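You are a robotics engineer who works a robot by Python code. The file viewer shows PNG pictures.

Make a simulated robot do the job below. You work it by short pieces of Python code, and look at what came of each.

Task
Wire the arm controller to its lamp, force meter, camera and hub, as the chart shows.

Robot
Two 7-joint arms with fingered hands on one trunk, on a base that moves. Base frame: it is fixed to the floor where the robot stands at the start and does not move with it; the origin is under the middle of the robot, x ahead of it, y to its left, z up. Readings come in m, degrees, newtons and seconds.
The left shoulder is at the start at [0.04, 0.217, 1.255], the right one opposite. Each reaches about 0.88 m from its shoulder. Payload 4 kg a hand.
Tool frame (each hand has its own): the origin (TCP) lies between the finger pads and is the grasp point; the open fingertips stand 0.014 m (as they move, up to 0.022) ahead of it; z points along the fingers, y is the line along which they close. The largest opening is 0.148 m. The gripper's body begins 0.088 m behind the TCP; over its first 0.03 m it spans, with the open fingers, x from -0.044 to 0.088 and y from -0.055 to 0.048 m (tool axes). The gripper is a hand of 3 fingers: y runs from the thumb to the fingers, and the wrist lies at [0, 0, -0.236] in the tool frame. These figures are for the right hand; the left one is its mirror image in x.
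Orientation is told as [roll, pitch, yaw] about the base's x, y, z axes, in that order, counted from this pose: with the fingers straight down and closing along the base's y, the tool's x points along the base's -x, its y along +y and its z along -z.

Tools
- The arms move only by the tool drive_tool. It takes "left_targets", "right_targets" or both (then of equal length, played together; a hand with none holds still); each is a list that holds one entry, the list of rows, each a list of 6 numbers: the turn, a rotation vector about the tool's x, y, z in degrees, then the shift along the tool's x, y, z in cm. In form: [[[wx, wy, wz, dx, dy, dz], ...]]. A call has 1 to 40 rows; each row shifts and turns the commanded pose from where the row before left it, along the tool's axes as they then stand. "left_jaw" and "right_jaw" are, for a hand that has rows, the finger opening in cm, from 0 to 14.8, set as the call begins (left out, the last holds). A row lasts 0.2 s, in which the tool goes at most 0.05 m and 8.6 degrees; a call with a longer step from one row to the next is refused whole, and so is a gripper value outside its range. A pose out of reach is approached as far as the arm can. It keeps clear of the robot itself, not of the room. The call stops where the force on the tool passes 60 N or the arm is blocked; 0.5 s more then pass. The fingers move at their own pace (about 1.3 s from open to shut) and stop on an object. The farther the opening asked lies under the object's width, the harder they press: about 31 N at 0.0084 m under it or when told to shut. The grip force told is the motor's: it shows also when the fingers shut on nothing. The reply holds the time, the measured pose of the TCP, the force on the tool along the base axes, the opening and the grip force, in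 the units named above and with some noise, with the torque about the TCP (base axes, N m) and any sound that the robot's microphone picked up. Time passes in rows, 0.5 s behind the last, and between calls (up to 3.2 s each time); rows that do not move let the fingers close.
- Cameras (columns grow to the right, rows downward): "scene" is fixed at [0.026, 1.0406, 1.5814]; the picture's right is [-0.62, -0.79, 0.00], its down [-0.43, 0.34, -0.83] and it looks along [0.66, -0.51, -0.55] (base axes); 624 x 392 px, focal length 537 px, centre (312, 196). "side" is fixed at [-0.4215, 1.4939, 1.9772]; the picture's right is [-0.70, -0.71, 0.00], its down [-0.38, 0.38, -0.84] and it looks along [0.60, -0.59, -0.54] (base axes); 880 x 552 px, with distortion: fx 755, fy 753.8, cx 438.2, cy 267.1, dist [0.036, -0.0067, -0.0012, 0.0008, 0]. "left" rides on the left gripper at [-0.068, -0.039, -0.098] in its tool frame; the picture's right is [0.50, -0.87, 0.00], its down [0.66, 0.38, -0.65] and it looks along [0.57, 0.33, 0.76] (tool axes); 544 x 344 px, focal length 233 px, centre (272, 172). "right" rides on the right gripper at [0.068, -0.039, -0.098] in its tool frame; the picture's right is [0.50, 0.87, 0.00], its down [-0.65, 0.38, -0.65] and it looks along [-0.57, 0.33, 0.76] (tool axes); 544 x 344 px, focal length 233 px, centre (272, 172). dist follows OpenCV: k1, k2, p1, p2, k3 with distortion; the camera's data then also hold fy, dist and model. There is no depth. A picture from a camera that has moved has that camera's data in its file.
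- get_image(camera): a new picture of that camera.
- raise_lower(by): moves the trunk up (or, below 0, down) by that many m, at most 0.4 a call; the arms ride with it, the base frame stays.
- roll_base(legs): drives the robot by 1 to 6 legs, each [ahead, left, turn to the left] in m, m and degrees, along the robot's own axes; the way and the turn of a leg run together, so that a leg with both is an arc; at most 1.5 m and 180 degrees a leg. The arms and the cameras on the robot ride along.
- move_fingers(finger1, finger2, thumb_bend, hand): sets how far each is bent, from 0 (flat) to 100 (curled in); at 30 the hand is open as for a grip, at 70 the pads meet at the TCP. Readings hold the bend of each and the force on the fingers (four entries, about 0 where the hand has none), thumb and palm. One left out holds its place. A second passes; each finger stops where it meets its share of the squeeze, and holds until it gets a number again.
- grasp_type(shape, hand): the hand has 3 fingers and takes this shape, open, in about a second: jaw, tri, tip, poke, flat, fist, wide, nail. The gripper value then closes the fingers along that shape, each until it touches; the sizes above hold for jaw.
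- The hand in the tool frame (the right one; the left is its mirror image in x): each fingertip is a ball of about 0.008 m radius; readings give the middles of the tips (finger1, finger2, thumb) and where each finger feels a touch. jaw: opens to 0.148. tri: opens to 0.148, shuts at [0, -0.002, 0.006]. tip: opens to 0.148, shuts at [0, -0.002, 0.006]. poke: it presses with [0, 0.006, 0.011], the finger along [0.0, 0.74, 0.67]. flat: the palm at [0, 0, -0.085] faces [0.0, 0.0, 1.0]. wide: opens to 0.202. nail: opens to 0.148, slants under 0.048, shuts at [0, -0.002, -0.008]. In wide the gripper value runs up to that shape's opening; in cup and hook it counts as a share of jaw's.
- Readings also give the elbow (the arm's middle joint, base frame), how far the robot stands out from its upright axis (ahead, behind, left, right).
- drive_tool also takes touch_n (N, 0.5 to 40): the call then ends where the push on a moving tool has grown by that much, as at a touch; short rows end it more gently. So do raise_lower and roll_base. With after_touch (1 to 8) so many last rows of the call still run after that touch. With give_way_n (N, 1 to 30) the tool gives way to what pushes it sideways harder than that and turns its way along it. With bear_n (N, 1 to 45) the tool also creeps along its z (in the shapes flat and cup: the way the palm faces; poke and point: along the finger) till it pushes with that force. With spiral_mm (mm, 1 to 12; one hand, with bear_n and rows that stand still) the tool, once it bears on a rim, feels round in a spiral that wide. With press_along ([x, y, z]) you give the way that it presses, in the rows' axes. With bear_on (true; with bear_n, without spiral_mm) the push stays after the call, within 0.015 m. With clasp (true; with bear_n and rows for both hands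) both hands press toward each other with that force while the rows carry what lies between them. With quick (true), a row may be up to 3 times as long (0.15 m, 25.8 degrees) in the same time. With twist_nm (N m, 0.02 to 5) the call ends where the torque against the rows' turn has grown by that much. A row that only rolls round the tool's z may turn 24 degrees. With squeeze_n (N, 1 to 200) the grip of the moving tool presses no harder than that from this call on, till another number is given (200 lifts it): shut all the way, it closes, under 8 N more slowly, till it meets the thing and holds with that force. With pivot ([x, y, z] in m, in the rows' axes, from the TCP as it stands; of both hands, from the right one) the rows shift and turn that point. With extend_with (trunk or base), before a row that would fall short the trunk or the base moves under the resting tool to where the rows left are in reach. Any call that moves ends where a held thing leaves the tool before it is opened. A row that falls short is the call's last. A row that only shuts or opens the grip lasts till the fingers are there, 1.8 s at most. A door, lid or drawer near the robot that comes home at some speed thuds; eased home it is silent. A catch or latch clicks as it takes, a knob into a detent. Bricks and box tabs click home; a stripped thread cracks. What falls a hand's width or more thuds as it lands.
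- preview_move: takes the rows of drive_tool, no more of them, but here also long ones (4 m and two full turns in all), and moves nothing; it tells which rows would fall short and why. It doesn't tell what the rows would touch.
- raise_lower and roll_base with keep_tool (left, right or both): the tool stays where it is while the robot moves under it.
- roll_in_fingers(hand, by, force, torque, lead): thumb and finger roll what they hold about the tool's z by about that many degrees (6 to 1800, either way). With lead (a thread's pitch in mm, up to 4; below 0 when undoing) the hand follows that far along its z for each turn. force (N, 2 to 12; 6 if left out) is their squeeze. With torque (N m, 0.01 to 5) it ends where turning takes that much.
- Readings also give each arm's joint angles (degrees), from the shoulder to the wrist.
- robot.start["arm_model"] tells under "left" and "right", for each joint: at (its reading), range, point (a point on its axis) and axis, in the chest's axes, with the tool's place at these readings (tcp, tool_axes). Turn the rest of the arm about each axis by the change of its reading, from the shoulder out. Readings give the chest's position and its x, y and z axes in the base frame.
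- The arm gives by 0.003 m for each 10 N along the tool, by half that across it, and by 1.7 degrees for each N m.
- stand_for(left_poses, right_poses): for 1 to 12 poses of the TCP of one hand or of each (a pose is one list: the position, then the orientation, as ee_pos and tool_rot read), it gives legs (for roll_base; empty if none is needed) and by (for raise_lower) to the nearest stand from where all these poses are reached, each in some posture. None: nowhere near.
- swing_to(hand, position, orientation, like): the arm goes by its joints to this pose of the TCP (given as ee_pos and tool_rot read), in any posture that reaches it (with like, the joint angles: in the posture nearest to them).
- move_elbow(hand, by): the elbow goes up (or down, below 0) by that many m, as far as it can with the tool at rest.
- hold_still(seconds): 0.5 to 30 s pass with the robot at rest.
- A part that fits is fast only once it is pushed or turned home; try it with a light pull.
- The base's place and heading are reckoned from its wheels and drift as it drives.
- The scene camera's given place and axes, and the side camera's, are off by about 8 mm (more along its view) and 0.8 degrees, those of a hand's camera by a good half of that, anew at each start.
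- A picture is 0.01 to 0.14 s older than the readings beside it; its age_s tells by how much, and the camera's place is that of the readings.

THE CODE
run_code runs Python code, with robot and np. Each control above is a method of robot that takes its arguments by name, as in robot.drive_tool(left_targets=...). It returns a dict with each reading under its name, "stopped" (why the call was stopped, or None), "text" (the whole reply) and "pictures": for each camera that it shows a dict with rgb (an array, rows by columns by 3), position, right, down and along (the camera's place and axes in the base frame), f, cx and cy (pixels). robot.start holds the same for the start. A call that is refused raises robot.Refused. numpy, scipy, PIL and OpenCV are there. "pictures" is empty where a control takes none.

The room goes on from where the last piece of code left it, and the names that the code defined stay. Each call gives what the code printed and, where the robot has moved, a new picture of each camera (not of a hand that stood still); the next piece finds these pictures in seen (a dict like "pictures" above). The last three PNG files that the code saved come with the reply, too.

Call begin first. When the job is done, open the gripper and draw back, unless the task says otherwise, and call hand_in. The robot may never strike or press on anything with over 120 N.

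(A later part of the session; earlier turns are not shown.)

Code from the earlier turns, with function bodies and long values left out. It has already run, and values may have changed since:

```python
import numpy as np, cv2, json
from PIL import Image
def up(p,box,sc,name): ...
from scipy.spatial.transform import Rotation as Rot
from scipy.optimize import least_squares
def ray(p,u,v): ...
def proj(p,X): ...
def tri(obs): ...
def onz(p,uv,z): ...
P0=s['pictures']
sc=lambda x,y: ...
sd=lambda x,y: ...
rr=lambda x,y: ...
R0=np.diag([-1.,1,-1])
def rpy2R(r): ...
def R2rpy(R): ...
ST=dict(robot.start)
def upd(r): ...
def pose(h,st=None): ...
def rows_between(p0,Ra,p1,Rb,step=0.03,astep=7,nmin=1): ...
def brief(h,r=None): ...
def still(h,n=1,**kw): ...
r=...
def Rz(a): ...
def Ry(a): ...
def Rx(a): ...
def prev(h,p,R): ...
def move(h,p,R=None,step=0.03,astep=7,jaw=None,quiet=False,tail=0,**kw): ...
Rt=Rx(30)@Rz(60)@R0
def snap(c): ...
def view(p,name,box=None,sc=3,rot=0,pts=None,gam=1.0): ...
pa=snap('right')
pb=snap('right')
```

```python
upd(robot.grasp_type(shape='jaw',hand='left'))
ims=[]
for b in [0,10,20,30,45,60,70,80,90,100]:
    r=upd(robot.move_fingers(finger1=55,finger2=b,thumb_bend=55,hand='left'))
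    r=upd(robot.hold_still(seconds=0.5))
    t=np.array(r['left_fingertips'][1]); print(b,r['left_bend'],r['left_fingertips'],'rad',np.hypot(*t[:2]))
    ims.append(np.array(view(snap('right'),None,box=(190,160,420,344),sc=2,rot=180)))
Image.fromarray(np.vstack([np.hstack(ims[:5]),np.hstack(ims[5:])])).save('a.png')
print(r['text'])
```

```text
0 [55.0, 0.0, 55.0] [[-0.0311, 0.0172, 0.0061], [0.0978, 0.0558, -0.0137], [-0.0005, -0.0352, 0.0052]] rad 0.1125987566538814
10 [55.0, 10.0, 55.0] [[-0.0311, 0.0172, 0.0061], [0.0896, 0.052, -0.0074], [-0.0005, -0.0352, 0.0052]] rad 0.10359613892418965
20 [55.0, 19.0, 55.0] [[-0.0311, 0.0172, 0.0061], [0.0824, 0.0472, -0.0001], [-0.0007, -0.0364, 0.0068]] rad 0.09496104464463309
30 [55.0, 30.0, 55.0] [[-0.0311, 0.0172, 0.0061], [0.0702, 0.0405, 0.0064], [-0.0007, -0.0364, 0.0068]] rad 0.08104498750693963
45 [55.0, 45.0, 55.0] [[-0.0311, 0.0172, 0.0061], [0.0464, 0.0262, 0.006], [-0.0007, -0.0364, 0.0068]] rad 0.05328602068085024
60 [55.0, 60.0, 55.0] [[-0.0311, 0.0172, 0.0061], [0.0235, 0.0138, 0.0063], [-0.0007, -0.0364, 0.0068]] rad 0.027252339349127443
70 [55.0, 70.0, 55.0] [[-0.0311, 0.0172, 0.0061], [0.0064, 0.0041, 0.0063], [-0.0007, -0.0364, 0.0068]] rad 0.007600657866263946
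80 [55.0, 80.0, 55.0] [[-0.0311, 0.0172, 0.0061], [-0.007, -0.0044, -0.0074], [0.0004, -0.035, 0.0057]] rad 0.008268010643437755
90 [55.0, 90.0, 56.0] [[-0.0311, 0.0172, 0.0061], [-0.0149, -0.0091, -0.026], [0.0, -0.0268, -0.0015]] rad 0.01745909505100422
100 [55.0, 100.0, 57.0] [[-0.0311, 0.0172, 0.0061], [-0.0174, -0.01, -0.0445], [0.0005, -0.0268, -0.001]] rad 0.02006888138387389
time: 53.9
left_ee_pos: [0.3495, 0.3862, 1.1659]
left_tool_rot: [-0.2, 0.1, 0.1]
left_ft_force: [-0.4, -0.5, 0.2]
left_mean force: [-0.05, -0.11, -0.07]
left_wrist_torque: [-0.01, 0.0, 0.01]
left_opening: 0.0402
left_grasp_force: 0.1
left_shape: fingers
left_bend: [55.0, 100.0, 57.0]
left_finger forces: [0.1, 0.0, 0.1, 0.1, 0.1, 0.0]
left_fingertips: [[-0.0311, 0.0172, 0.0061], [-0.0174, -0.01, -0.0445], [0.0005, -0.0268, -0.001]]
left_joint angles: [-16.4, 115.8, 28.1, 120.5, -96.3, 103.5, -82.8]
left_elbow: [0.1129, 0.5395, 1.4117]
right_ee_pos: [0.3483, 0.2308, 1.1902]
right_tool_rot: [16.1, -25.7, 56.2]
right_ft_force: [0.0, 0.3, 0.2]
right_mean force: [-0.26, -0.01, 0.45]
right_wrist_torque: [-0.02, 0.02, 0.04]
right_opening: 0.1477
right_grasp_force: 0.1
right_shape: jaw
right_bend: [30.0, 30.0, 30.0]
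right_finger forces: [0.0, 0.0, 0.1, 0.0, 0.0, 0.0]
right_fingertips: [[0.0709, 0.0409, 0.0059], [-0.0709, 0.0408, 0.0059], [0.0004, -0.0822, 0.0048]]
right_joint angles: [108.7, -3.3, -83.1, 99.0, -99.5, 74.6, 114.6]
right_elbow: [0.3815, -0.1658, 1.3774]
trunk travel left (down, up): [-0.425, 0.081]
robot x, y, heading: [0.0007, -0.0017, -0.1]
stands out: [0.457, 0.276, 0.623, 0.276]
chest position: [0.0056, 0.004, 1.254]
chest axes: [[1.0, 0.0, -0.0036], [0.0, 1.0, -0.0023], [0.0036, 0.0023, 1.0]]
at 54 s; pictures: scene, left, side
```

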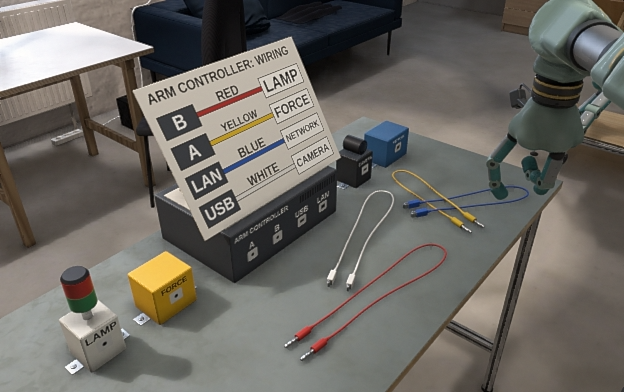

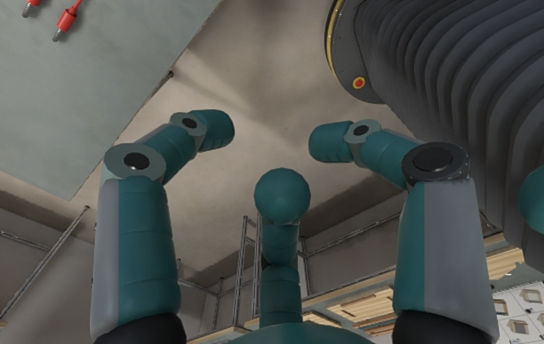

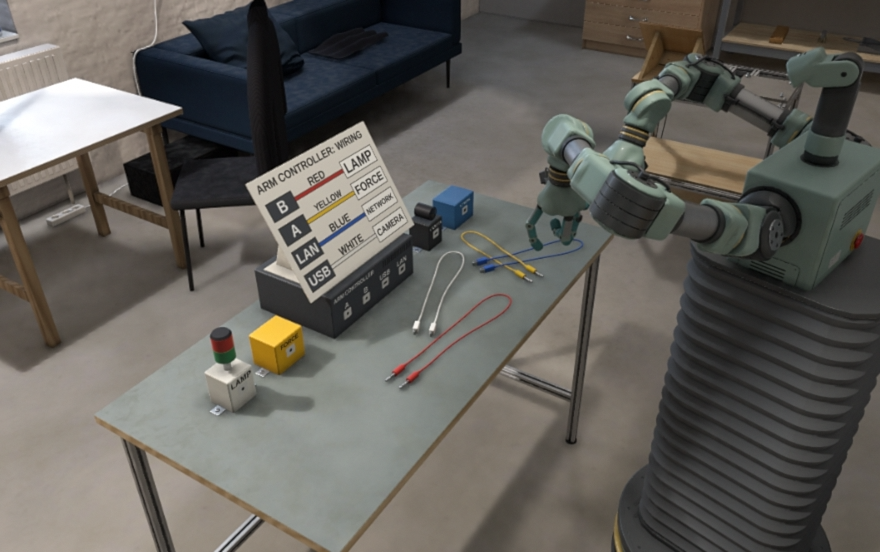

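```python
upd(robot.grasp_type(shape='jaw',hand='left'))
move('right',np.array([0.40,-0.05,1.17]),R0)
r=upd(robot.roll_base(legs=[[0,0,13.1],[0.0,0.25,0],[0.16,0,0]]))
print(r['text'])
```

```text
right t 58.2 pos [0.4017, -0.0508, 1.1692] rot [-0.2, 0.2, 0.1] F [-0.8, -0.2, 0.3] open 0.1477 gf 0.0 stop None
   err mm [ 1.7 -0.8 -0.8] deg [-0.2002  0.1998  0.1003]
time: 63.1
left_ee_pos: [0.3434, 0.7366, 1.1659]
left_tool_rot: [-0.1, 0.1, 13.5]
left_ft_force: [0.6, 0.0, 0.5]
left_wrist_torque: [0.0, 0.01, 0.0]
left_opening: 0.1468
left_grasp_force: 0.0
left_shape: jaw
left_bend: [30.0, 30.0, 31.0]
left_finger forces: [0.1, 0.1, 0.0, 0.0, 0.1, 0.0]
left_fingertips: [[-0.0714, 0.0413, 0.0053], [0.0699, 0.0411, 0.0056], [-0.0009, -0.0826, 0.0059]]
left_joint angles: [-16.2, 115.6, 27.9, 120.6, -96.4, 103.6, -83.0]
left_elbow: [0.0802, 0.8308, 1.41]
right_ee_pos: [0.4975, 0.3227, 1.1699]
right_tool_rot: [0.0, 0.0, 13.7]
right_ft_force: [0.2, -0.6, 0.2]
right_wrist_torque: [0.0, 0.02, -0.02]
right_opening: 0.1477
right_grasp_force: 0.1
right_shape: jaw
right_bend: [30.0, 30.0, 30.0]
right_finger forces: [0.1, 0.1, 0.0, 0.0, 0.0, 0.0]
right_fingertips: [[0.0709, 0.0409, 0.0059], [-0.0709, 0.0408, 0.0059], [0.0004, -0.0822, 0.0048]]
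right_joint angles: [119.0, 22.5, -97.5, 110.8, -95.5, 102.0, 143.4]
right_elbow: [0.5094, 0.0416, 1.4206]
trunk travel left (down, up): [-0.425, 0.081]
robot x, y, heading: [0.0924, 0.2788, 13.5]
stands out: [0.483, 0.276, 0.622, 0.388]
chest position: [0.0979, 0.2827, 1.2545]
chest axes: [[0.9723, 0.2337, -0.0027], [-0.2337, 0.9723, -0.0015], [0.0023, 0.0021, 1.0]]
at 63 s; pictures: scene, right, left, side
```

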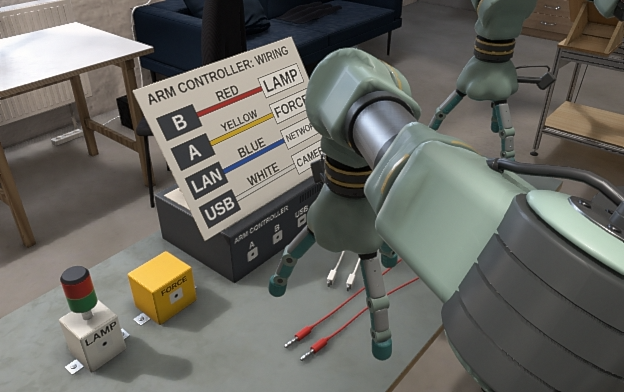

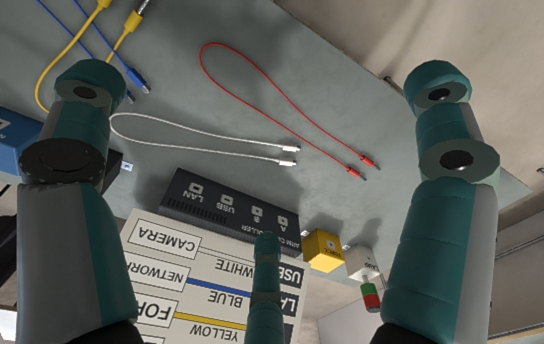

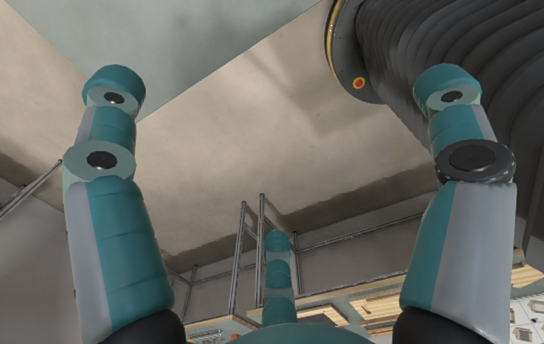

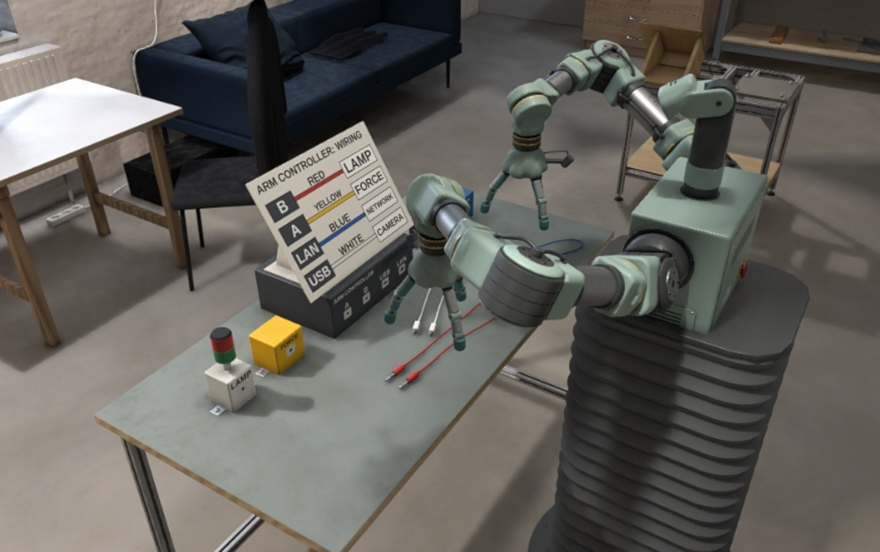

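```python
AM=robot.start['arm_model']
YAW=13.0
RT=Rz(YAW)
def W(u,v,z): return RT@np.array([u,v,z],float)
def Tb(X): return np.asarray(X)@RT
def chest(st=None):
    st=st or ST
    return np.array(st['chest position']),np.array(st['chest axes']).T
def fk(h,q,ch=None):
    m=AM[h]; cp,cR=ch or chest()
    R=np.eye(3);t=np.zeros(3);pts=[];axs=[]
    for i in range(7):
        a=np.array(m['axis'][i]);a=a/np.linalg.norm(a);p=np.array(m['point'][i])
        pts.append(R@p+t);axs.append(R@a)
        Ri=Rot.from_rotvec(a*np.radians(q[i]-m['at'][i])).as_matrix()
        t=R@(p-Ri@p)+t; R=R@Ri
    tcp=R@np.array(m['tcp'])+t; Rt=R@np.array(m['tool_axes']).T
    return cp+cR@tcp,cR@Rt,np.array(pts)@cR.T+cp,np.array(axs)@cR.T
for h in('left','right'):
    p,R,pts,_=fk(h,ST[h+'_joint angles']); print(h,p,ST[h+'_ee_pos'],R2rpy(R),pts[3],ST[h+'_elbow'])
CAM0={}
for h in('left','right'):
    p=P0[h]; tp,tR=pose(h,robot.start)
    CAM0[h]=(tR.T@(p['position']-tp),tR.T@np.array([p['right'],p['down'],p['along']]).T)
    print(h,CAM0[h])
def look(h,campos,target,roll=0):
    a=np.array(target)-np.array(campos);a/=np.linalg.norm(a)
    d=np.array([0,0,1.])-a*a[2];d/=np.linalg.norm(d)
    Rc=np.array([np.cross(d,a),d,a]).T@Rz(roll)
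    U,_,Vt=np.linalg.svd(Rc@CAM0[h][1].T);R=U@Vt
    return np.array(campos)-R@CAM0[h][0],R
cal=[((0.62,0.20,1.12),(0.89,0.31,0.93),0),((0.62,0.31,1.10),(0.89,0.31,0.93),0),((0.66,0.10,1.08),(0.89,0.31,0.92),0),
((0.64,0.22,1.05),(0.89,0.31,0.92),30),((0.64,0.22,1.05),(0.89,0.31,0.92),-30),((0.66,0.36,1.10),(0.89,0.28,0.92),20),((0.72,0.25,1.16),(0.89,0.30,0.90),0),((0.66,0.25,1.03),(0.89,0.31,0.95),0)]
for c,t,ro in cal:
    p,R=look('right',W(*c),W(*t),ro); print(Tb(p),R2rpy(R),prev('right',p,R)[:200].split('\n')[0])
```

```text
left [0.3396 0.7338 1.1688] [0.3434, 0.7366, 1.1659] [ 0.0515 -0.0302 13.5473] [0.0777 0.8307 1.4118] [0.0802, 0.8308, 1.41]
right [0.4935 0.3198 1.1729] [0.4975, 0.3227, 1.1699] [ 0.0252 -0.2924 13.6809] [0.5081 0.0408 1.4212] [0.5094, 0.0416, 1.4206]
left (array([-0.0654, -0.0411, -0.0974]), array([[ 0.5   ,  0.6549,  0.5666],
       [-0.866 ,  0.3776,  0.3278],
       [ 0.0007, -0.6546,  0.7559]]))
right (array([ 0.0669, -0.0392, -0.0978]), array([[ 0.4999, -0.6575, -0.5638],
       [ 0.8661,  0.3771,  0.3282],
       [-0.0032, -0.6524,  0.7579]]))
[0.7141 0.2385 1.0477] [  8.1011 -14.0644   4.1466] every row is in reach
[0.7228 0.3102 1.0293] [  8.5789 -14.8321 -18.1389] every row is in reach
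[0.7401 0.1734 1.0185] [ 11.3153 -19.0985  23.4594] every row is in reach
[0.7427 0.2598 0.9913] [ 32.5794  -2.2451 -16.8627] every row is in reach
[0.7444 0.255  0.9912] [-15.9557 -29.2221  25.9432] every row is in reach
[0.7527 0.3298 1.0221] [ 19.1558  -1.3881 -50.1912] right hand would fall short: row 9 (row 9: joint 5, 7 at its end (1 is at the shoulder); short by 0.02 m and 6.0 degrees; another posture of the arm reaches the last pose; with extend_with the robot l
[0.7833 0.2688 1.0541] [-3.3901  5.4854 -0.7551] right hand would fall short: row 6 (row 6: the arm is stretched; short by 0.011 m and 1.0 degrees; no clear posture reaches the last pose from here; it does with the base 0.1 m ahead and 0.0 to the le
[0.7728 0.2796 0.9854] [ 16.3721 -26.3142  -6.2741] every row is in reach
at 63 s; pictures: scene, side
```

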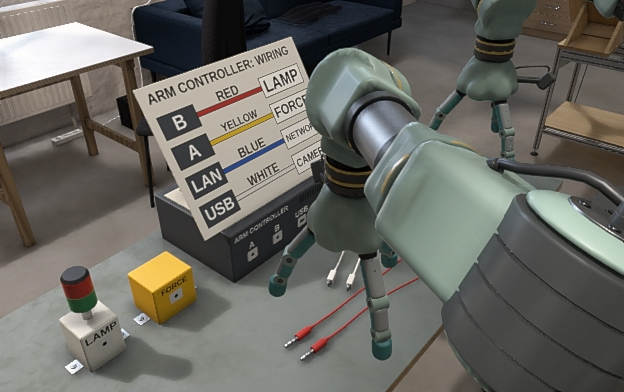

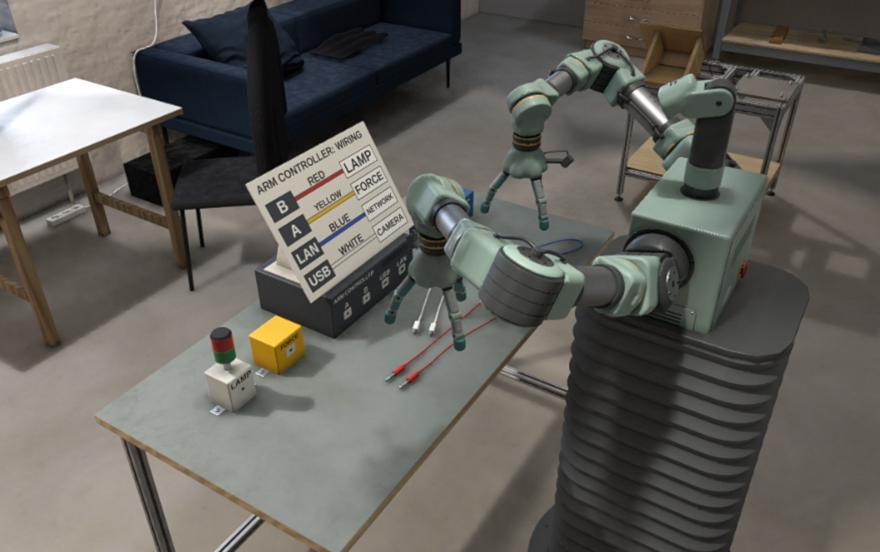

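```python
VR=[]
for i in [0,1,3,7,4,2]:
    c,t,ro=cal[i]
    p,R=look('right',W(*c),W(*t),ro)
    move('right',p,R,tail=1)
    ps=[]
    for k in range(3):
        upd(robot.hold_still(seconds=0.5)); q=snap('right'); ps.append(q)
        tp,tR=q['tool']; print('    ',tR.T@(q['position']-tp),q['position'],tp,q['along'])
    VR.append(ps)
ims=[np.array(view(v[-1],None,sc=1,rot=180)) for v in VR]
Image.fromarray(np.vstack([np.hstack(ims[:3]),np.hstack(ims[3:])])).save('a.png')
```

```text
right t 65.6 pos [0.6425, 0.3936, 1.0485] rot [8.0, -14.0, 4.0] F [-0.3, -0.4, -0.4] open 0.1477 gf 0.1 stop None
   err mm [0.3196 0.5301 0.8401] deg [-0.1024  0.0573 -0.1711]
     [ 0.0667 -0.0397 -0.0988] [0.5595 0.3347 1.1227] [0.6428 0.3937 1.0494] [ 0.687   0.4801 -0.5456]
     [ 0.0668 -0.0398 -0.0989] [0.5594 0.3349 1.123 ] [0.6428 0.394  1.0497] [ 0.6871  0.4802 -0.5453]
     [ 0.0668 -0.0398 -0.0989] [0.5594 0.3349 1.1229] [0.6428 0.394  1.0496] [ 0.687   0.4802 -0.5454]
right t 68.6 pos [0.6346, 0.4632, 1.0276] rot [8.6, -14.9, -18.0] F [-0.2, -0.1, -0.7] open 0.1477 gf 0.0 stop None
   err mm [ 0.0553 -1.6233 -1.6601] deg [-0.0017 -0.0709  0.1443]
     [ 0.0672 -0.0396 -0.0977] [0.534  0.4397 1.0977] [0.6345 0.4637 1.0273] [ 0.8262  0.1916 -0.5298]
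     [ 0.0672 -0.0396 -0.0977] [0.534  0.4395 1.0978] [0.6345 0.4635 1.0274] [ 0.8262  0.1916 -0.5297]
     [ 0.0672 -0.0396 -0.0977] [0.5341 0.4395 1.0978] [0.6346 0.4635 1.0274] [ 0.8263  0.1916 -0.5297]
right t 71.4 pos [0.6639, 0.4213, 0.9921] rot [32.6, -2.1, -17.2] F [0.0, 0.5, -0.1] open 0.1477 gf 0.0 stop None
   err mm [-1.3376  1.0563  0.7775] deg [ 0.0622  0.1327 -0.3365]
     [ 0.0679 -0.0391 -0.0979] [0.5715 0.3603 1.0507] [0.6637 0.4218 0.9921] [ 0.7582  0.4816 -0.4395]
     [ 0.0683 -0.0386 -0.0982] [0.5715 0.3604 1.0507] [0.6642 0.4211 0.9914] [ 0.7583  0.4812 -0.4398]
     [ 0.0684 -0.0384 -0.0983] [0.5715 0.3604 1.0508] [0.6643 0.421  0.9914] [ 0.7582  0.4814 -0.4397]
right t 74.4 pos [0.6916, 0.4466, 0.9861] rot [16.0, -26.3, -5.9] F [0.9, 0.6, 0.1] open 0.1477 gf 0.0 stop None
   err mm [1.529  0.3373 0.6848] deg [-0.3302  0.0495  0.2092]
     [ 0.069  -0.0393 -0.0978] [0.5868 0.3915 1.03  ] [0.6914 0.4463 0.9861] [ 0.8389  0.4415 -0.3183]
     [ 0.069  -0.0394 -0.0978] [0.5867 0.3914 1.03  ] [0.6913 0.4463 0.9861] [ 0.8387  0.4418 -0.3184]
     [ 0.069  -0.0393 -0.0978] [0.5867 0.3915 1.0299] [0.6913 0.4463 0.986 ] [ 0.8388  0.4416 -0.3186]
right t 77.5 pos [0.6662, 0.415, 0.9913] rot [-15.6, -29.3, 25.6] F [0.2, 0.1, 0.2] open 0.1477 gf 0.0 stop None
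   err mm [-1.7195 -0.9453  0.1288] deg [ 0.3133  0.0648 -0.1694]
     [ 0.0653 -0.0395 -0.0969] [0.5735 0.3593 1.0499] [0.6655 0.4167 0.9912] [ 0.7582  0.4846 -0.4363]
     [ 0.0653 -0.0395 -0.0969] [0.5735 0.3592 1.0498] [0.6655 0.4166 0.9911] [ 0.7581  0.4846 -0.4364]
     [ 0.0653 -0.0395 -0.0969] [0.5736 0.3591 1.0498] [0.6656 0.4165 0.9911] [ 0.7582  0.4845 -0.4364]
right t 80.6 pos [0.6834, 0.3356, 1.0196] rot [11.1, -19.0, 23.4] F [0.1, -0.1, 0.7] open 0.1477 gf 0.2 stop None
   err mm [1.2645 0.1908 1.0981] deg [-0.2259  0.0095 -0.1296]
     [ 0.0678 -0.0392 -0.0972] [0.6208 0.2459 1.0805] [0.6834 0.3351 1.0197] [ 0.511   0.7278 -0.4575]
     [ 0.0678 -0.0392 -0.0972] [0.6208 0.246  1.0805] [0.6834 0.3352 1.0197] [ 0.5109  0.7278 -0.4574]
     [ 0.0677 -0.0392 -0.0972] [0.6208 0.246  1.0805] [0.6833 0.3352 1.0197] [ 0.5109  0.7278 -0.4575]
at 82 s; pictures: scene, right, side, a.png
```

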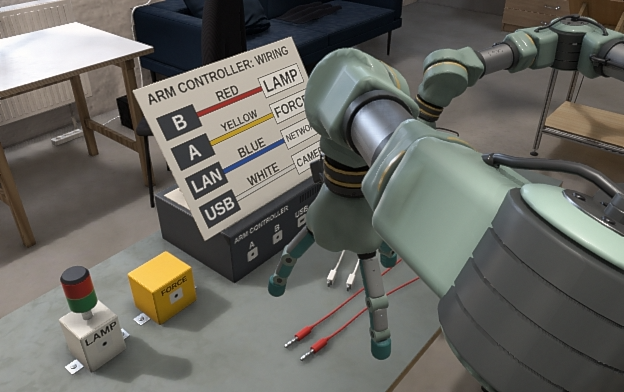

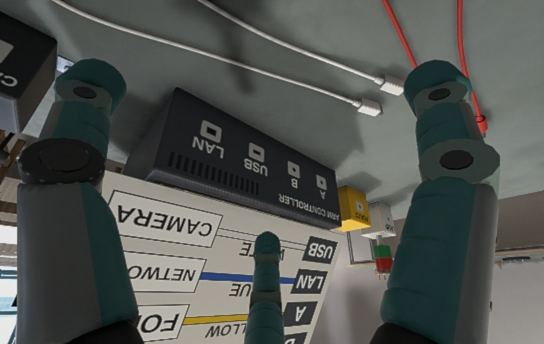

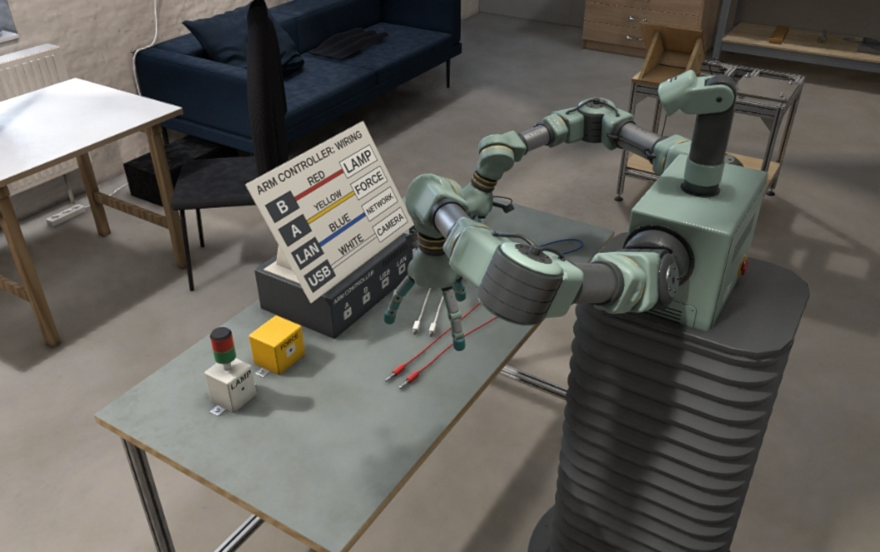

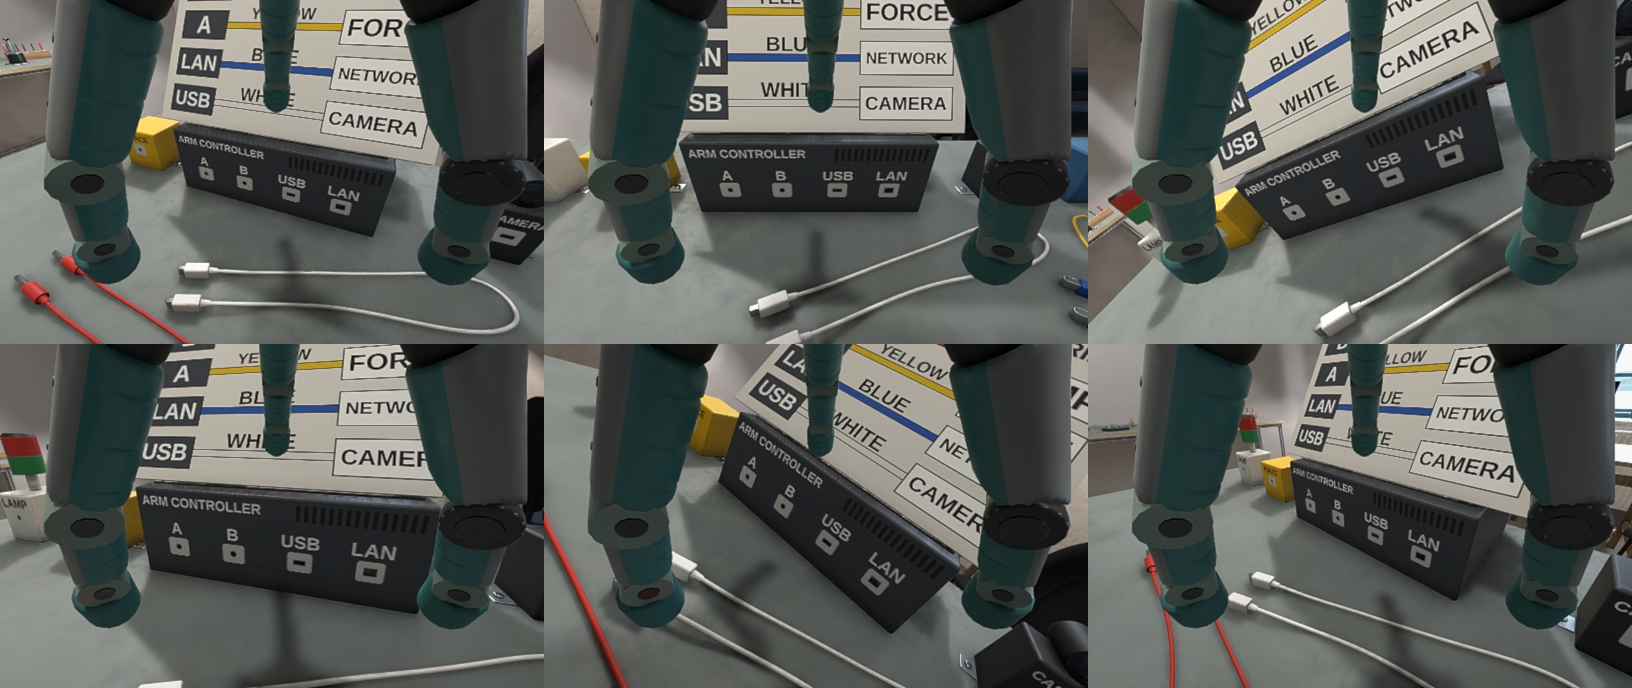

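```python
def camR(p): 
    U,_,Vt=np.linalg.svd(np.array([p['right'],p['down'],p['along']]).T); return U@Vt
def mount_stats(ps):
    ts=[p['tool'][1].T@(p['position']-p['tool'][0]) for p in ps]
    Rs=Rot.from_matrix([p['tool'][1].T@camR(p) for p in ps])
    return np.mean(ts,0),np.std(ts,0),Rs.mean().as_matrix()
print(mount_stats([v[-1] for v in VR]))
fmask=np.ones((344,544),np.uint8)*255
cv2.fillPoly(fmask,[np.array([(50,55),(130,55),(125,130),(110,190),(150,344),(10,344),(12,150),(45,120)]),np.array([(400,55),(478,55),(505,150),(505,344),(372,344),(410,190)]),np.array([(250,226),(285,226),(290,344),(240,344)])],0)
sift=cv2.SIFT_create(contrastThreshold=0.02)
def avg_img(ps): return np.mean([p['rgb'].astype(np.float32) for p in ps],0)
def feats(ps,mask):
    g=cv2.cvtColor(avg_img(ps).astype(np.uint8),cv2.COLOR_RGB2GRAY)
    g=cv2.resize(g,None,fx=2,fy=2,interpolation=cv2.INTER_CUBIC)
    k,d=sift.detectAndCompute(g,cv2.resize(mask,None,fx=2,fy=2,interpolation=cv2.INTER_NEAREST))
    return (np.array([x.pt for x in k])+0.25)/2,d     # continuous coords: pixel centre = i+0.5
def tracks_of(V,mask):
    Fs=[feats(v,mask) for v in V]
    par={}
    def find(a):
        while par.setdefault(a,a)!=a:a=par[a]
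        return a
    bf=cv2.BFMatcher()
    for i in range(len(V)):
        for j in range(i+1,len(V)):
            for m,n in bf.knnMatch(Fs[i][1],Fs[j][1],k=2):
                if m.distance<0.7*n.distance:
                    a,b=Fs[i][0][m.queryIdx],Fs[j][0][m.trainIdx]
                    o1,d1=ray(V[i][-1],*a);o2,d2=ray(V[j][-1],*b)
                    nn=np.cross(d1,d2)
                    if np.linalg.norm(nn)>1e-3 and abs((o2-o1)@nn)/np.linalg.norm(nn)>0.008 and np.linalg.norm(o2-o1)>0.01: continue
                    par[find((i,m.queryIdx))]=find((j,m.trainIdx))
    G={}
    for a in list(par): G.setdefault(find(a),[]).append(a)
    out=[]
    for g in G.values():
        if len(g)>=3 and len(set(i for i,_ in g))==len(g):
            X,res=tri([(V[i][-1],Fs[i][0][k]) for i,k in g])
            if np.abs(res).max()<6 and np.linalg.norm(X-V[0][-1]['position'])<0.8: out.append((X,[(i,Fs[i][0][k]) for i,k in g]))
    return out
def BA(V,tr,free_pose=False):
    vi=np.array([i for X,g in tr for i,_ in g]);pi=np.array([n for n,(X,g) in enumerate(tr) for _ in g]);uv=np.array([u for X,g in tr for _,u in g])
    Rs=np.array([camR(v[-1]) for v in V]);ts=np.array([v[-1]['position'] for v in V]);f=V[0][-1]['f']
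    def res(x):
        dR=Rot.from_rotvec(x[:3]).as_matrix();X=x[6:].reshape(-1,3)
        c=np.einsum('nji,nj->ni',Rs[vi],X[pi]-ts[vi])-x[3:6]; c=c@dR
        return (c[:,:2]/c[:,2:]*f+[272,172]-uv).ravel()
    x0=np.concatenate([np.zeros(6),np.array([X for X,g in tr]).ravel()])
    from scipy.sparse import lil_matrix
    S=lil_matrix((2*len(vi),len(x0)),dtype=int);S[:,:6]=1
    for n,k in enumerate(pi):S[2*n:2*n+2,6+3*k:9+3*k]=1
    r=least_squares(res,x0,jac_sparsity=S,loss='soft_l1',f_scale=0.3,x_scale='jac',max_nfev=200,tr_options=dict(atol=1e-10,btol=1e-10))
    e=res(r.x).reshape(-1,2)
    print('n',len(tr),len(vi),'med err',np.median(np.linalg.norm(e,axis=1)),'rot deg',np.degrees(r.x[:3]),'t mm',r.x[3:6]*1000)
    for i in range(len(V)): print('  view',i,(vi==i).sum(),np.median(e[vi==i],0))
    return r.x
tr=tracks_of(VR,fmask); xR=BA(VR,tr)
```

```text
(array([ 0.0674, -0.0393, -0.0978]), array([0.0012, 0.0004, 0.0007]), array([[ 0.4998, -0.6559, -0.5657],
       [ 0.8661,  0.3781,  0.3268],
       [-0.0005, -0.6534,  0.757 ]]))
n 420 1644 med err 0.32559834791093795 rot deg [ 0.6477 -0.0646 -0.3293] t mm [4.8358 2.6354 0.0384]
  view 0 286 [ 0.025  -0.4643]
  view 1 273 [0.2155 0.1045]
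  view 2 281 [-0.1178 -0.0777]
  view 3 307 [-0.0426  0.1935]
  view 4 292 [-0.0492 -0.0898]
  view 5 205 [0.0117 0.1227]
at 82 s; pictures: none, as the robot has not moved
```

```python
import scipy.sparse as sp, scipy.sparse.linalg as spl
def BA2(V,tr,sp_t=0.0005,sp_r=0.1,iters=15,verbose=True):
    vi=np.array([i for X,g in tr for i,_ in g]);pi=np.array([n for n,(X,g) in enumerate(tr) for _ in g]);uv=np.array([u for X,g in tr for _,u in g])
    Rs=np.array([camR(v[-1]) for v in V]);ts=np.array([v[-1]['position'] for v in V]);f=V[0][-1]['f'];nv=len(V);N=len(vi)
    def res(g,pv,X):
        Rv=Rot.from_rotvec(pv[:,:3]).as_matrix()
        c=np.einsum('nji,nj->ni',Rs[vi],X[pi]-ts[vi])-g[3:6]-pv[vi,3:]
        c=np.einsum('nji,nj->ni',Rv[vi],c)@Rot.from_rotvec(g[:3]).as_matrix()
        return (c[:,:2]/c[:,2:]*f*(1+g[6])+[272,172]-uv)
    g=np.zeros(7);pv=np.zeros((nv,6));X=np.array([X for X,_ in tr]);n=7+6*nv+3*len(X)
    pr=np.concatenate([[1/0.01]*3,[1/0.005]*3,[1/0.0005],np.tile([1/np.radians(sp_r)]*3+[1/sp_t]*3,nv),np.full(3*len(X),1e-3)])
    for it in range(iters):
        e=res(g,pv,X);w=1/np.sqrt(1+(np.linalg.norm(e,axis=1)/0.35)**2)/0.25
        R_,C_,D_=[],[],[];rows=np.arange(2*N).reshape(N,2);h=1e-6
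        def add(e2,col):
            R_.append(rows.ravel());C_.append(np.repeat(col,2));D_.append((((e2-e)/h)*w[:,None]).ravel())
        for k in range(7): d=np.zeros(7);d[k]=h;add(res(g+d,pv,X),np.full(N,k))
        for k in range(6): d=np.zeros(6);d[k]=h;add(res(g,pv+d,X),7+6*vi+k)
        for k in range(3): d=np.zeros(3);d[k]=h;add(res(g,pv,X+d),7+6*nv+3*pi+k)
        J=sp.csr_matrix((np.concatenate(D_),(np.concatenate(R_),np.concatenate(C_))),shape=(2*N,n))
        xcur=np.concatenate([g,pv.ravel(),np.zeros(X.size)])
        H=(J.T@J+sp.diags(pr**2)).tocsc();lu=spl.splu(H)
        dx=-lu.solve(J.T@(e*w[:,None]).ravel()+pr**2*xcur)
        g=g+dx[:7];pv=pv+dx[7:7+6*nv].reshape(-1,6);X=X+dx[7+6*nv:].reshape(-1,3)
    e=res(g,pv,X); sdv=np.sqrt([lu.solve(np.eye(1,n,k)[0])[k] for k in range(7)])
    if verbose:
        print('med',np.median(np.linalg.norm(e,axis=1)),'rot',np.degrees(g[:3]),'+-',np.degrees(sdv[:3]),'t',g[3:6]*1000,'+-',sdv[3:6]*1000,'f',g[6])
        print(np.hstack([np.degrees(pv[:,:3]),pv[:,3:]*1000]))
    return g,pv,X
g,pv,X=BA2(VR,tr,0.00005,0.01)
g,pv,X=BA2(VR,tr)
```

```text
med 0.159809680972736 rot [ 0.2575 -0.084  -0.0997] +- [0.0312 0.0347 0.0651] t [5.0839 0.3704 0.3254] +- [0.1999 0.1931 0.3847] f 0.0005052840429168148
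[[ 0.0721 -0.0017  0.0357 -0.0026 -0.2839  0.1902]
 [-0.0247  0.0529 -0.0234  0.2429  0.0742 -0.1048]
 [ 0.0088 -0.0272 -0.0005 -0.1128 -0.0357  0.1833]
 [-0.0438 -0.0185  0.0081 -0.1067  0.2732  0.0992]
 [-0.0004 -0.0114 -0.0267 -0.0276 -0.0607 -0.3668]
 [-0.0119  0.0059  0.0067  0.0072  0.033  -0.0011]]
med 0.11396019128417126 rot [ 0.2606  0.0589 -0.209 ] +- [0.1129 0.1199 0.1692] t [3.9263 0.3613 0.3676] +- [0.667  0.7105 2.1456] f 4.169284956464289e-05
[[ 0.0144 -0.0827  0.0934  0.3686 -0.5726  0.6844]
 [ 0.0042  0.0916 -0.0378  0.2818  0.2894 -0.5957]
 [-0.0435 -0.0121 -0.0506 -0.2673 -0.059   0.6464]
 [ 0.0409  0.0084  0.0267 -0.1707  0.7213  0.2697]
 [-0.0006 -0.0037 -0.084   0.0124 -0.4488 -1.0595]
 [-0.0073  0.0004  0.0459 -0.1856  0.0733  0.0584]]
at 82 s; pictures: none, as the robot has not moved
```

```python
CORR={'right':(np.radians([0.26,-0.02,-0.15]),np.array([0.0045,0.0004,0.0003])),'left':(np.zeros(3),np.zeros(3))}
MOUNT={'right':(np.array([0.0679,-0.0392,-0.098]),None),'left':(np.array([-0.0679,-0.0392,-0.098]),None)}
def ortho(M): U,_,Vt=np.linalg.svd(M);return U@Vt
al=np.array([-0.0679,0.0392,0]);al=al/np.linalg.norm(al)*0.6540+np.array([0,0,0.7565])
ri=np.array([0.5,0.866,0]);MOUNT['right']=(MOUNT['right'][0],ortho(np.array([ri,np.cross(al,ri),al]).T))
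al=al*[-1,1,1];ri=np.array([0.5,-0.866,0]);MOUNT['left']=(MOUNT['left'][0],ortho(np.array([ri,np.cross(al,ri),al]).T))
LOG={'left':[],'right':[]}
def shot(h,n=1):
    ps=[robot.get_image(camera=h)['pictures'][h] for i in range(n)]
    p=dict(ps[-1]);p['rgb']=np.mean([q['rgb'] for q in ps],0).round().astype(np.uint8)
    p['h']=h;p['raw']=dict(position=p['position'].copy(),right=p['right'],down=p['down'],along=p['along'],f=p['f'],cx=p['cx'],cy=p['cy'],rgb=p['rgb'])
    Rc=camR(p);R=Rc@MOUNT[h][1].T;p['tool']=(p['position']-R@MOUNT[h][0],R)
    p['ee']=pose(h);p['tips']=np.array(ST[h+'_fingertips']);p['base']=tuple(ST['robot x, y, heading'])
    LOG[h].append((p['tool'],p['ee']))
    return recal(p)
def recal(p):
    h=p['h'];Rc=camR(p['raw']);p['position']=p['raw']['position']+Rc@CORR[h][1]
    Rc=Rc@Rot.from_rotvec(CORR[h][0]).as_matrix();p['right'],p['down'],p['along']=Rc.T
    return p
def cpose(h): return shot(h)['tool']
def mv(h,p,R=None,step=0.03,astep=7,jaw=None,quiet=False,tail=1,fine=0,**kw):
    p=np.array(p,float)
    for it in range(1+fine):
        p0,Ra=cpose(h)
        if R is None: R=Ra
        if it and np.linalg.norm(p-p0)<0.00025 and Rot.from_matrix(Ra.T@R).magnitude()<0.002: break
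        rows=rows_between(p0,Ra,p,R,step,astep)+[[0]*6]*tail
        if jaw is not None and it==0: kw[h+'_jaw']=jaw
        elif h+'_jaw' in kw: del kw[h+'_jaw']
        while rows:
            r=upd(robot.drive_tool(**{h+'_targets':[rows[:40]]},**kw)); rows=rows[40:]
            if r['stopped']: break
        if r['stopped']: break
    if not quiet or r['stopped']:
        p1,Rb=cpose(h)
        print(h,'t',r['time'],'uvz',Tb(p1),'F(uvz)',Tb(r[h+'_ft_force']).round(1),'err mm',(Tb(p1-p)*1000).round(1),'deg',np.degrees(Rot.from_matrix(Rb@R.T).as_rotvec()).round(1),'stop',r['stopped'])
    return r
VRs=[]
for v in VR:
    p=dict(v[-1]);p['h']='right';p['raw']=dict(v[-1]);p['rgb']=avg_img(v).astype(np.uint8);VRs.append(recal(p))
def rp(i,x,y): return (VRs[i],np.array([544-(x-544*(i%3)),344-(y-344*(i//3))],float))
for k,o in {'w1':[rp(0,197,270),rp(1,773,303),rp(2,1338,317),rp(5,1264,581)],'w2':[rp(0,190,302),rp(5,1241,602)],'A':[rp(0,207,173),rp(1,730,190),rp(2,1294,212),rp(3,179,547),rp(4,748,476),rp(5,1310,505)],'LAN':[rp(0,341,207),rp(1,888,190),rp(2,1450,156),rp(3,370,572),rp(4,875,581),rp(5,1421,557)]}.items():
    X,e=tri(o);print(k,Tb(X),e)
```

```text
w1 [0.748  0.3556 0.8605] [-0.6219  0.2312  0.2791 -0.0895 -0.4533 -0.63    0.1024  0.9743]
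w2 [0.7105 0.3365 0.8645] [ 0.0424 -0.1914 -0.119   0.1773]
A [0.8889 0.4361 0.8974] [ 0.5407 -0.5575  0.0709  0.3395 -0.356  -0.4922 -0.356   1.3563  0.6268 -0.6033 -0.2225 -0.0815]
LAN [0.8934 0.2078 0.8954] [ 0.6773  0.0211  0.0077  0.203   0.0724 -0.1905  0.0607  0.2047 -0.1274 -1.3447 -0.1872  0.9081]
at 82 s; pictures: none, as the robot has not moved
```

```python
def tipz(h,p,R,tips=None):
    t=np.array(ST[h+'_fingertips']) if tips is None else tips
    return (t@R.T+p)
def lookaz(h,target,az,el,dist,roll=0):
    # az: heading of the view in table frame, el: degrees below horizontal
    a=RT@np.array([np.cos(np.radians(az))*np.cos(np.radians(el)),np.sin(np.radians(az))*np.cos(np.radians(el)),-np.sin(np.radians(el))])
    return look(h,np.array(target)-a*dist,target,roll)
def check(h,p,R):
    p0,Ra=cpose(h)
    t=robot.preview_move(**{h+'_targets':[rows_between(p0,Ra,np.array(p),R,0.05,8)]})['text'].split('\n')[0]
    return t
tg=W(0.73,0.345,0.86)
VW=[]
for az,el,d in [(60,55,0.18),(20,60,0.18),(-10,55,0.18)]:
    p,R=lookaz('right',tg+[0,0,0.015],az,el,d)
    t=check('right',p,R); print(Tb(tipz('right',p,R)),t)
    if t.startswith('every'):
        mv('right',p,R); VW.append(shot('right',4))
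ims=[np.array(view(v,None,box=(192,90,352,210),sc=5,rot=180)) for v in VW]
Image.fromarray(np.hstack(ims[:2])).save('a.png');Image.fromarray(ims[-1]).save('b.png')
```

```text
[[0.6299 0.3136 0.9154]
 [0.7524 0.3839 0.9034]
 [0.7526 0.2424 0.917 ]] every row is in reach
right t 84.1 uvz [0.7102 0.3135 0.9162] F(uvz) [1.  0.4 0.1] err mm [-1.7 -0.5 -1.2] deg [0.1 0.2 0. ] stop None
[[0.6367 0.3866 0.9219]
 [0.7744 0.3612 0.8993]
 [0.6851 0.2533 0.9236]] every row is in reach
right t 86.7 uvz [0.7009 0.3336 0.9203] F(uvz) [ 0.5  0.3 -0.1] err mm [ 1.  -0.6 -0.1] deg [ 0.2 -0.1  0.1] stop None
[[0.6663 0.4283 0.9154]
 [0.7743 0.3372 0.9034]
 [0.6413 0.2887 0.917 ]] every row is in reach
right t 88.9 uvz [0.6946 0.3513 0.9184] F(uvz) [-0.5  0.4 -0.5] err mm [-0.1 -0.1  1. ] deg [-0.2  0.1  0.3] stop None
at 89 s; pictures: scene, right, side, a.png, b.png
```

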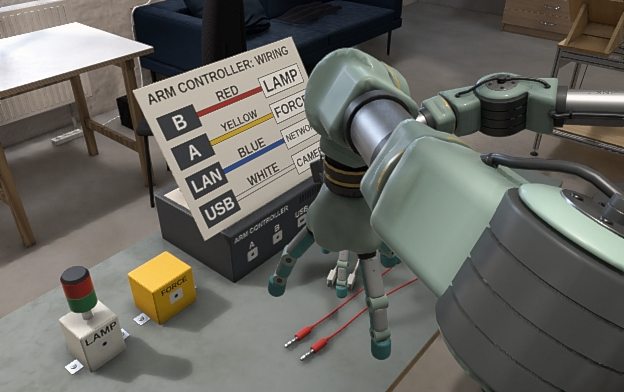

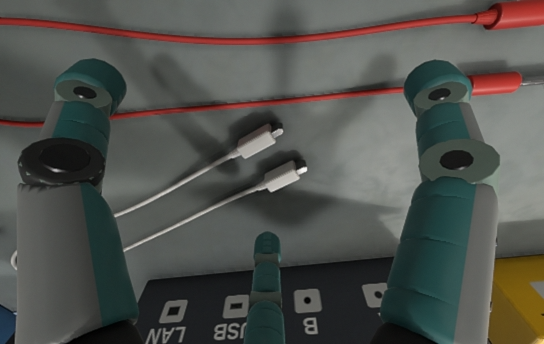

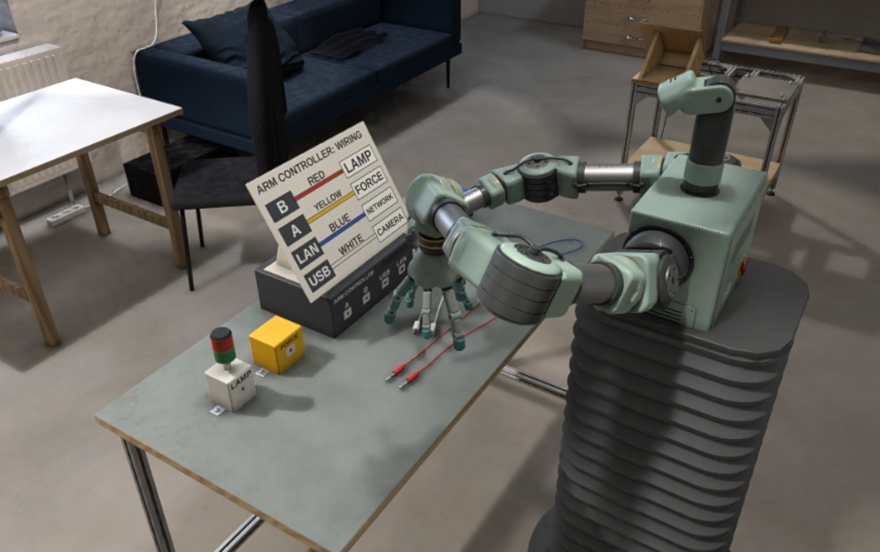

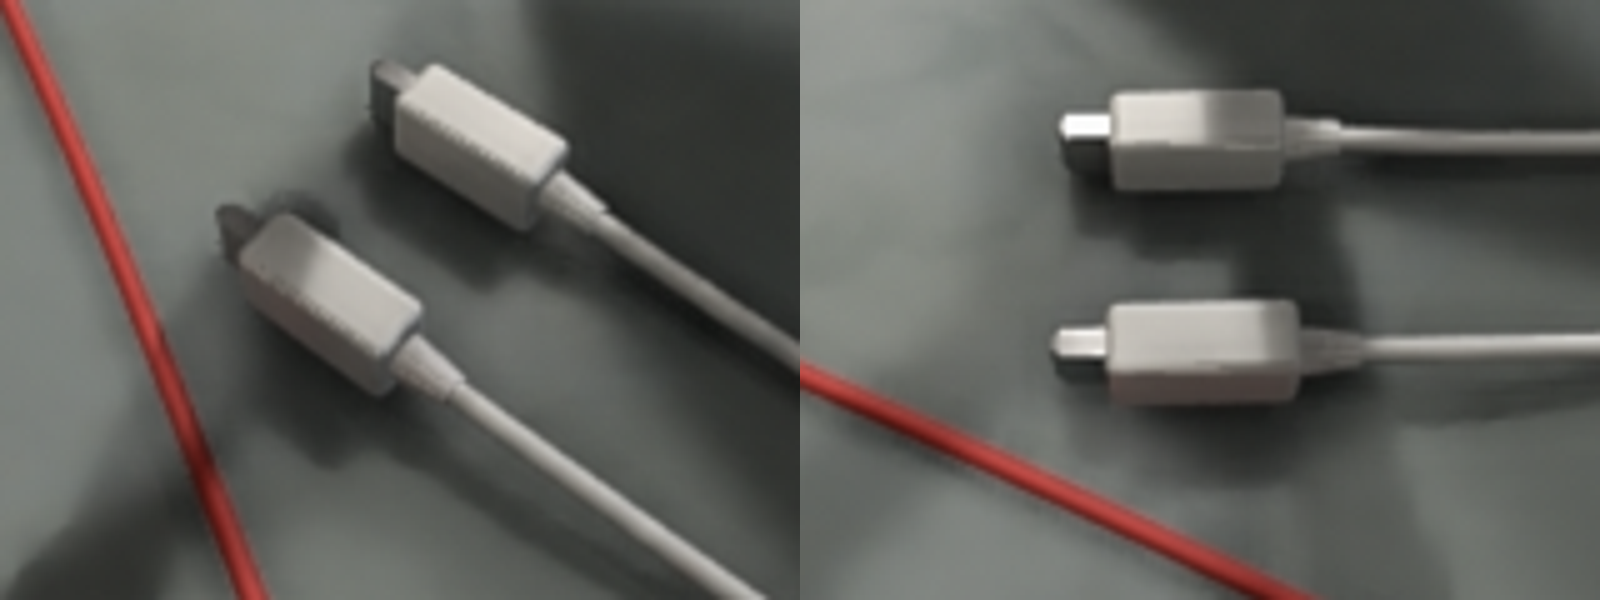

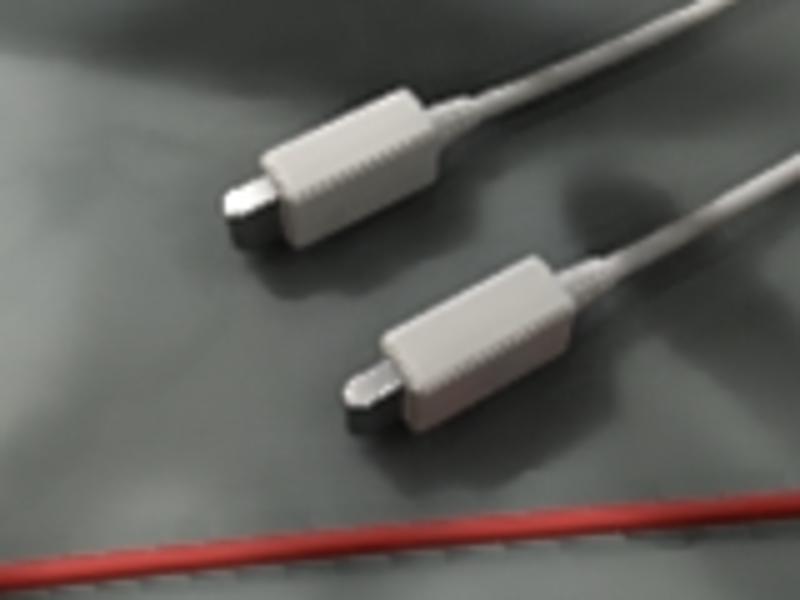

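```python
def goview(h,tg,az,el,d,roll=0,n=4,minz=0.885,via=None):
    p,R=lookaz(h,tg,az,el,d,roll)
    tz=tipz(h,p,R)[:,2].min()
    if tz<minz: print('too low',tz);return None
    t=check(h,p,R)
    if not t.startswith('every'): print(t);return None
    mv(h,p,R);return shot(h,n)
def sheet(Vs,name,X,half=(60,45),sc=6,cols=2,gam=1.0,pts=None):
    ims=[]
    for v in Vs:
        c=proj(v,X).round();box=(c[0]-half[0],c[1]-half[1],c[0]+half[0],c[1]+half[1]);v['box']=box;v['sc']=sc
        ims.append(np.array(view(v,None,box=box,sc=sc,rot=180,gam=gam,pts=pts)))
    while len(ims)%cols: ims.append(np.zeros_like(ims[0]))
    Image.fromarray(np.vstack([np.hstack(ims[i:i+cols]) for i in range(0,len(ims),cols)])).save(name)
    global SH;SH=(list(Vs),half,sc,cols,[v['box'] for v in Vs])
def sp_(x,y,SH_=None):
    Vs,half,sc,cols,boxes=SH_ or SH;w,hh=2*half[0]*sc,2*half[1]*sc
    i=int(y//hh)*cols+int(x//w);b=boxes[i]
    return Vs[i],np.array([b[2]-(x%w+0.5)/sc,b[3]-(y%hh+0.5)/sc])
tg=W(0.745,0.03,0.865)
mv('right',W(0.70,0.2,0.96))
VB=[goview('right',tg+[0,0,0.01],az,el,d) for az,el,d in [(-10,50,0.175),(30,55,0.17),(80,55,0.17),(-50,55,0.17)]]
VB=[v for v in VB if v]
sheet(VB,'a.png',tg,(66,45),6)
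```

```text
right t 90.8 uvz [0.7006 0.201  0.9596] F(uvz) [-0.1 -0.1 -0.2] err mm [ 0.6  1.  -0.4] deg [-0.   0.1  0. ] stop None
right t 93.0 uvz [0.7068 0.0375 0.909 ] F(uvz) [-0.   0.3  0.5] err mm [-2.6  1.1 -1.3] deg [ 0.3 -0.3 -0.2] stop None
right t 94.9 uvz [0.7215 0.0155 0.9115] F(uvz) [-0.2 -0.1  0.4] err mm [2.7 0.4 2.3] deg [-0.1  0.4 -0.1] stop None
right t 97.0 uvz [ 0.7377 -0.0012  0.909 ] F(uvz) [0.1 0.1 0.5] err mm [-1.9 -1.5 -0.2] deg [0.  0.  0.2] stop None
right t 101.4 uvz [0.7268 0.0544 0.9091] F(uvz) [-0.3 -0.4  0.2] err mm [ 1.   1.2 -0.1] deg [-0.1 -0.1 -0.2] stop None
at 101 s; pictures: scene, right, side, a.png
```

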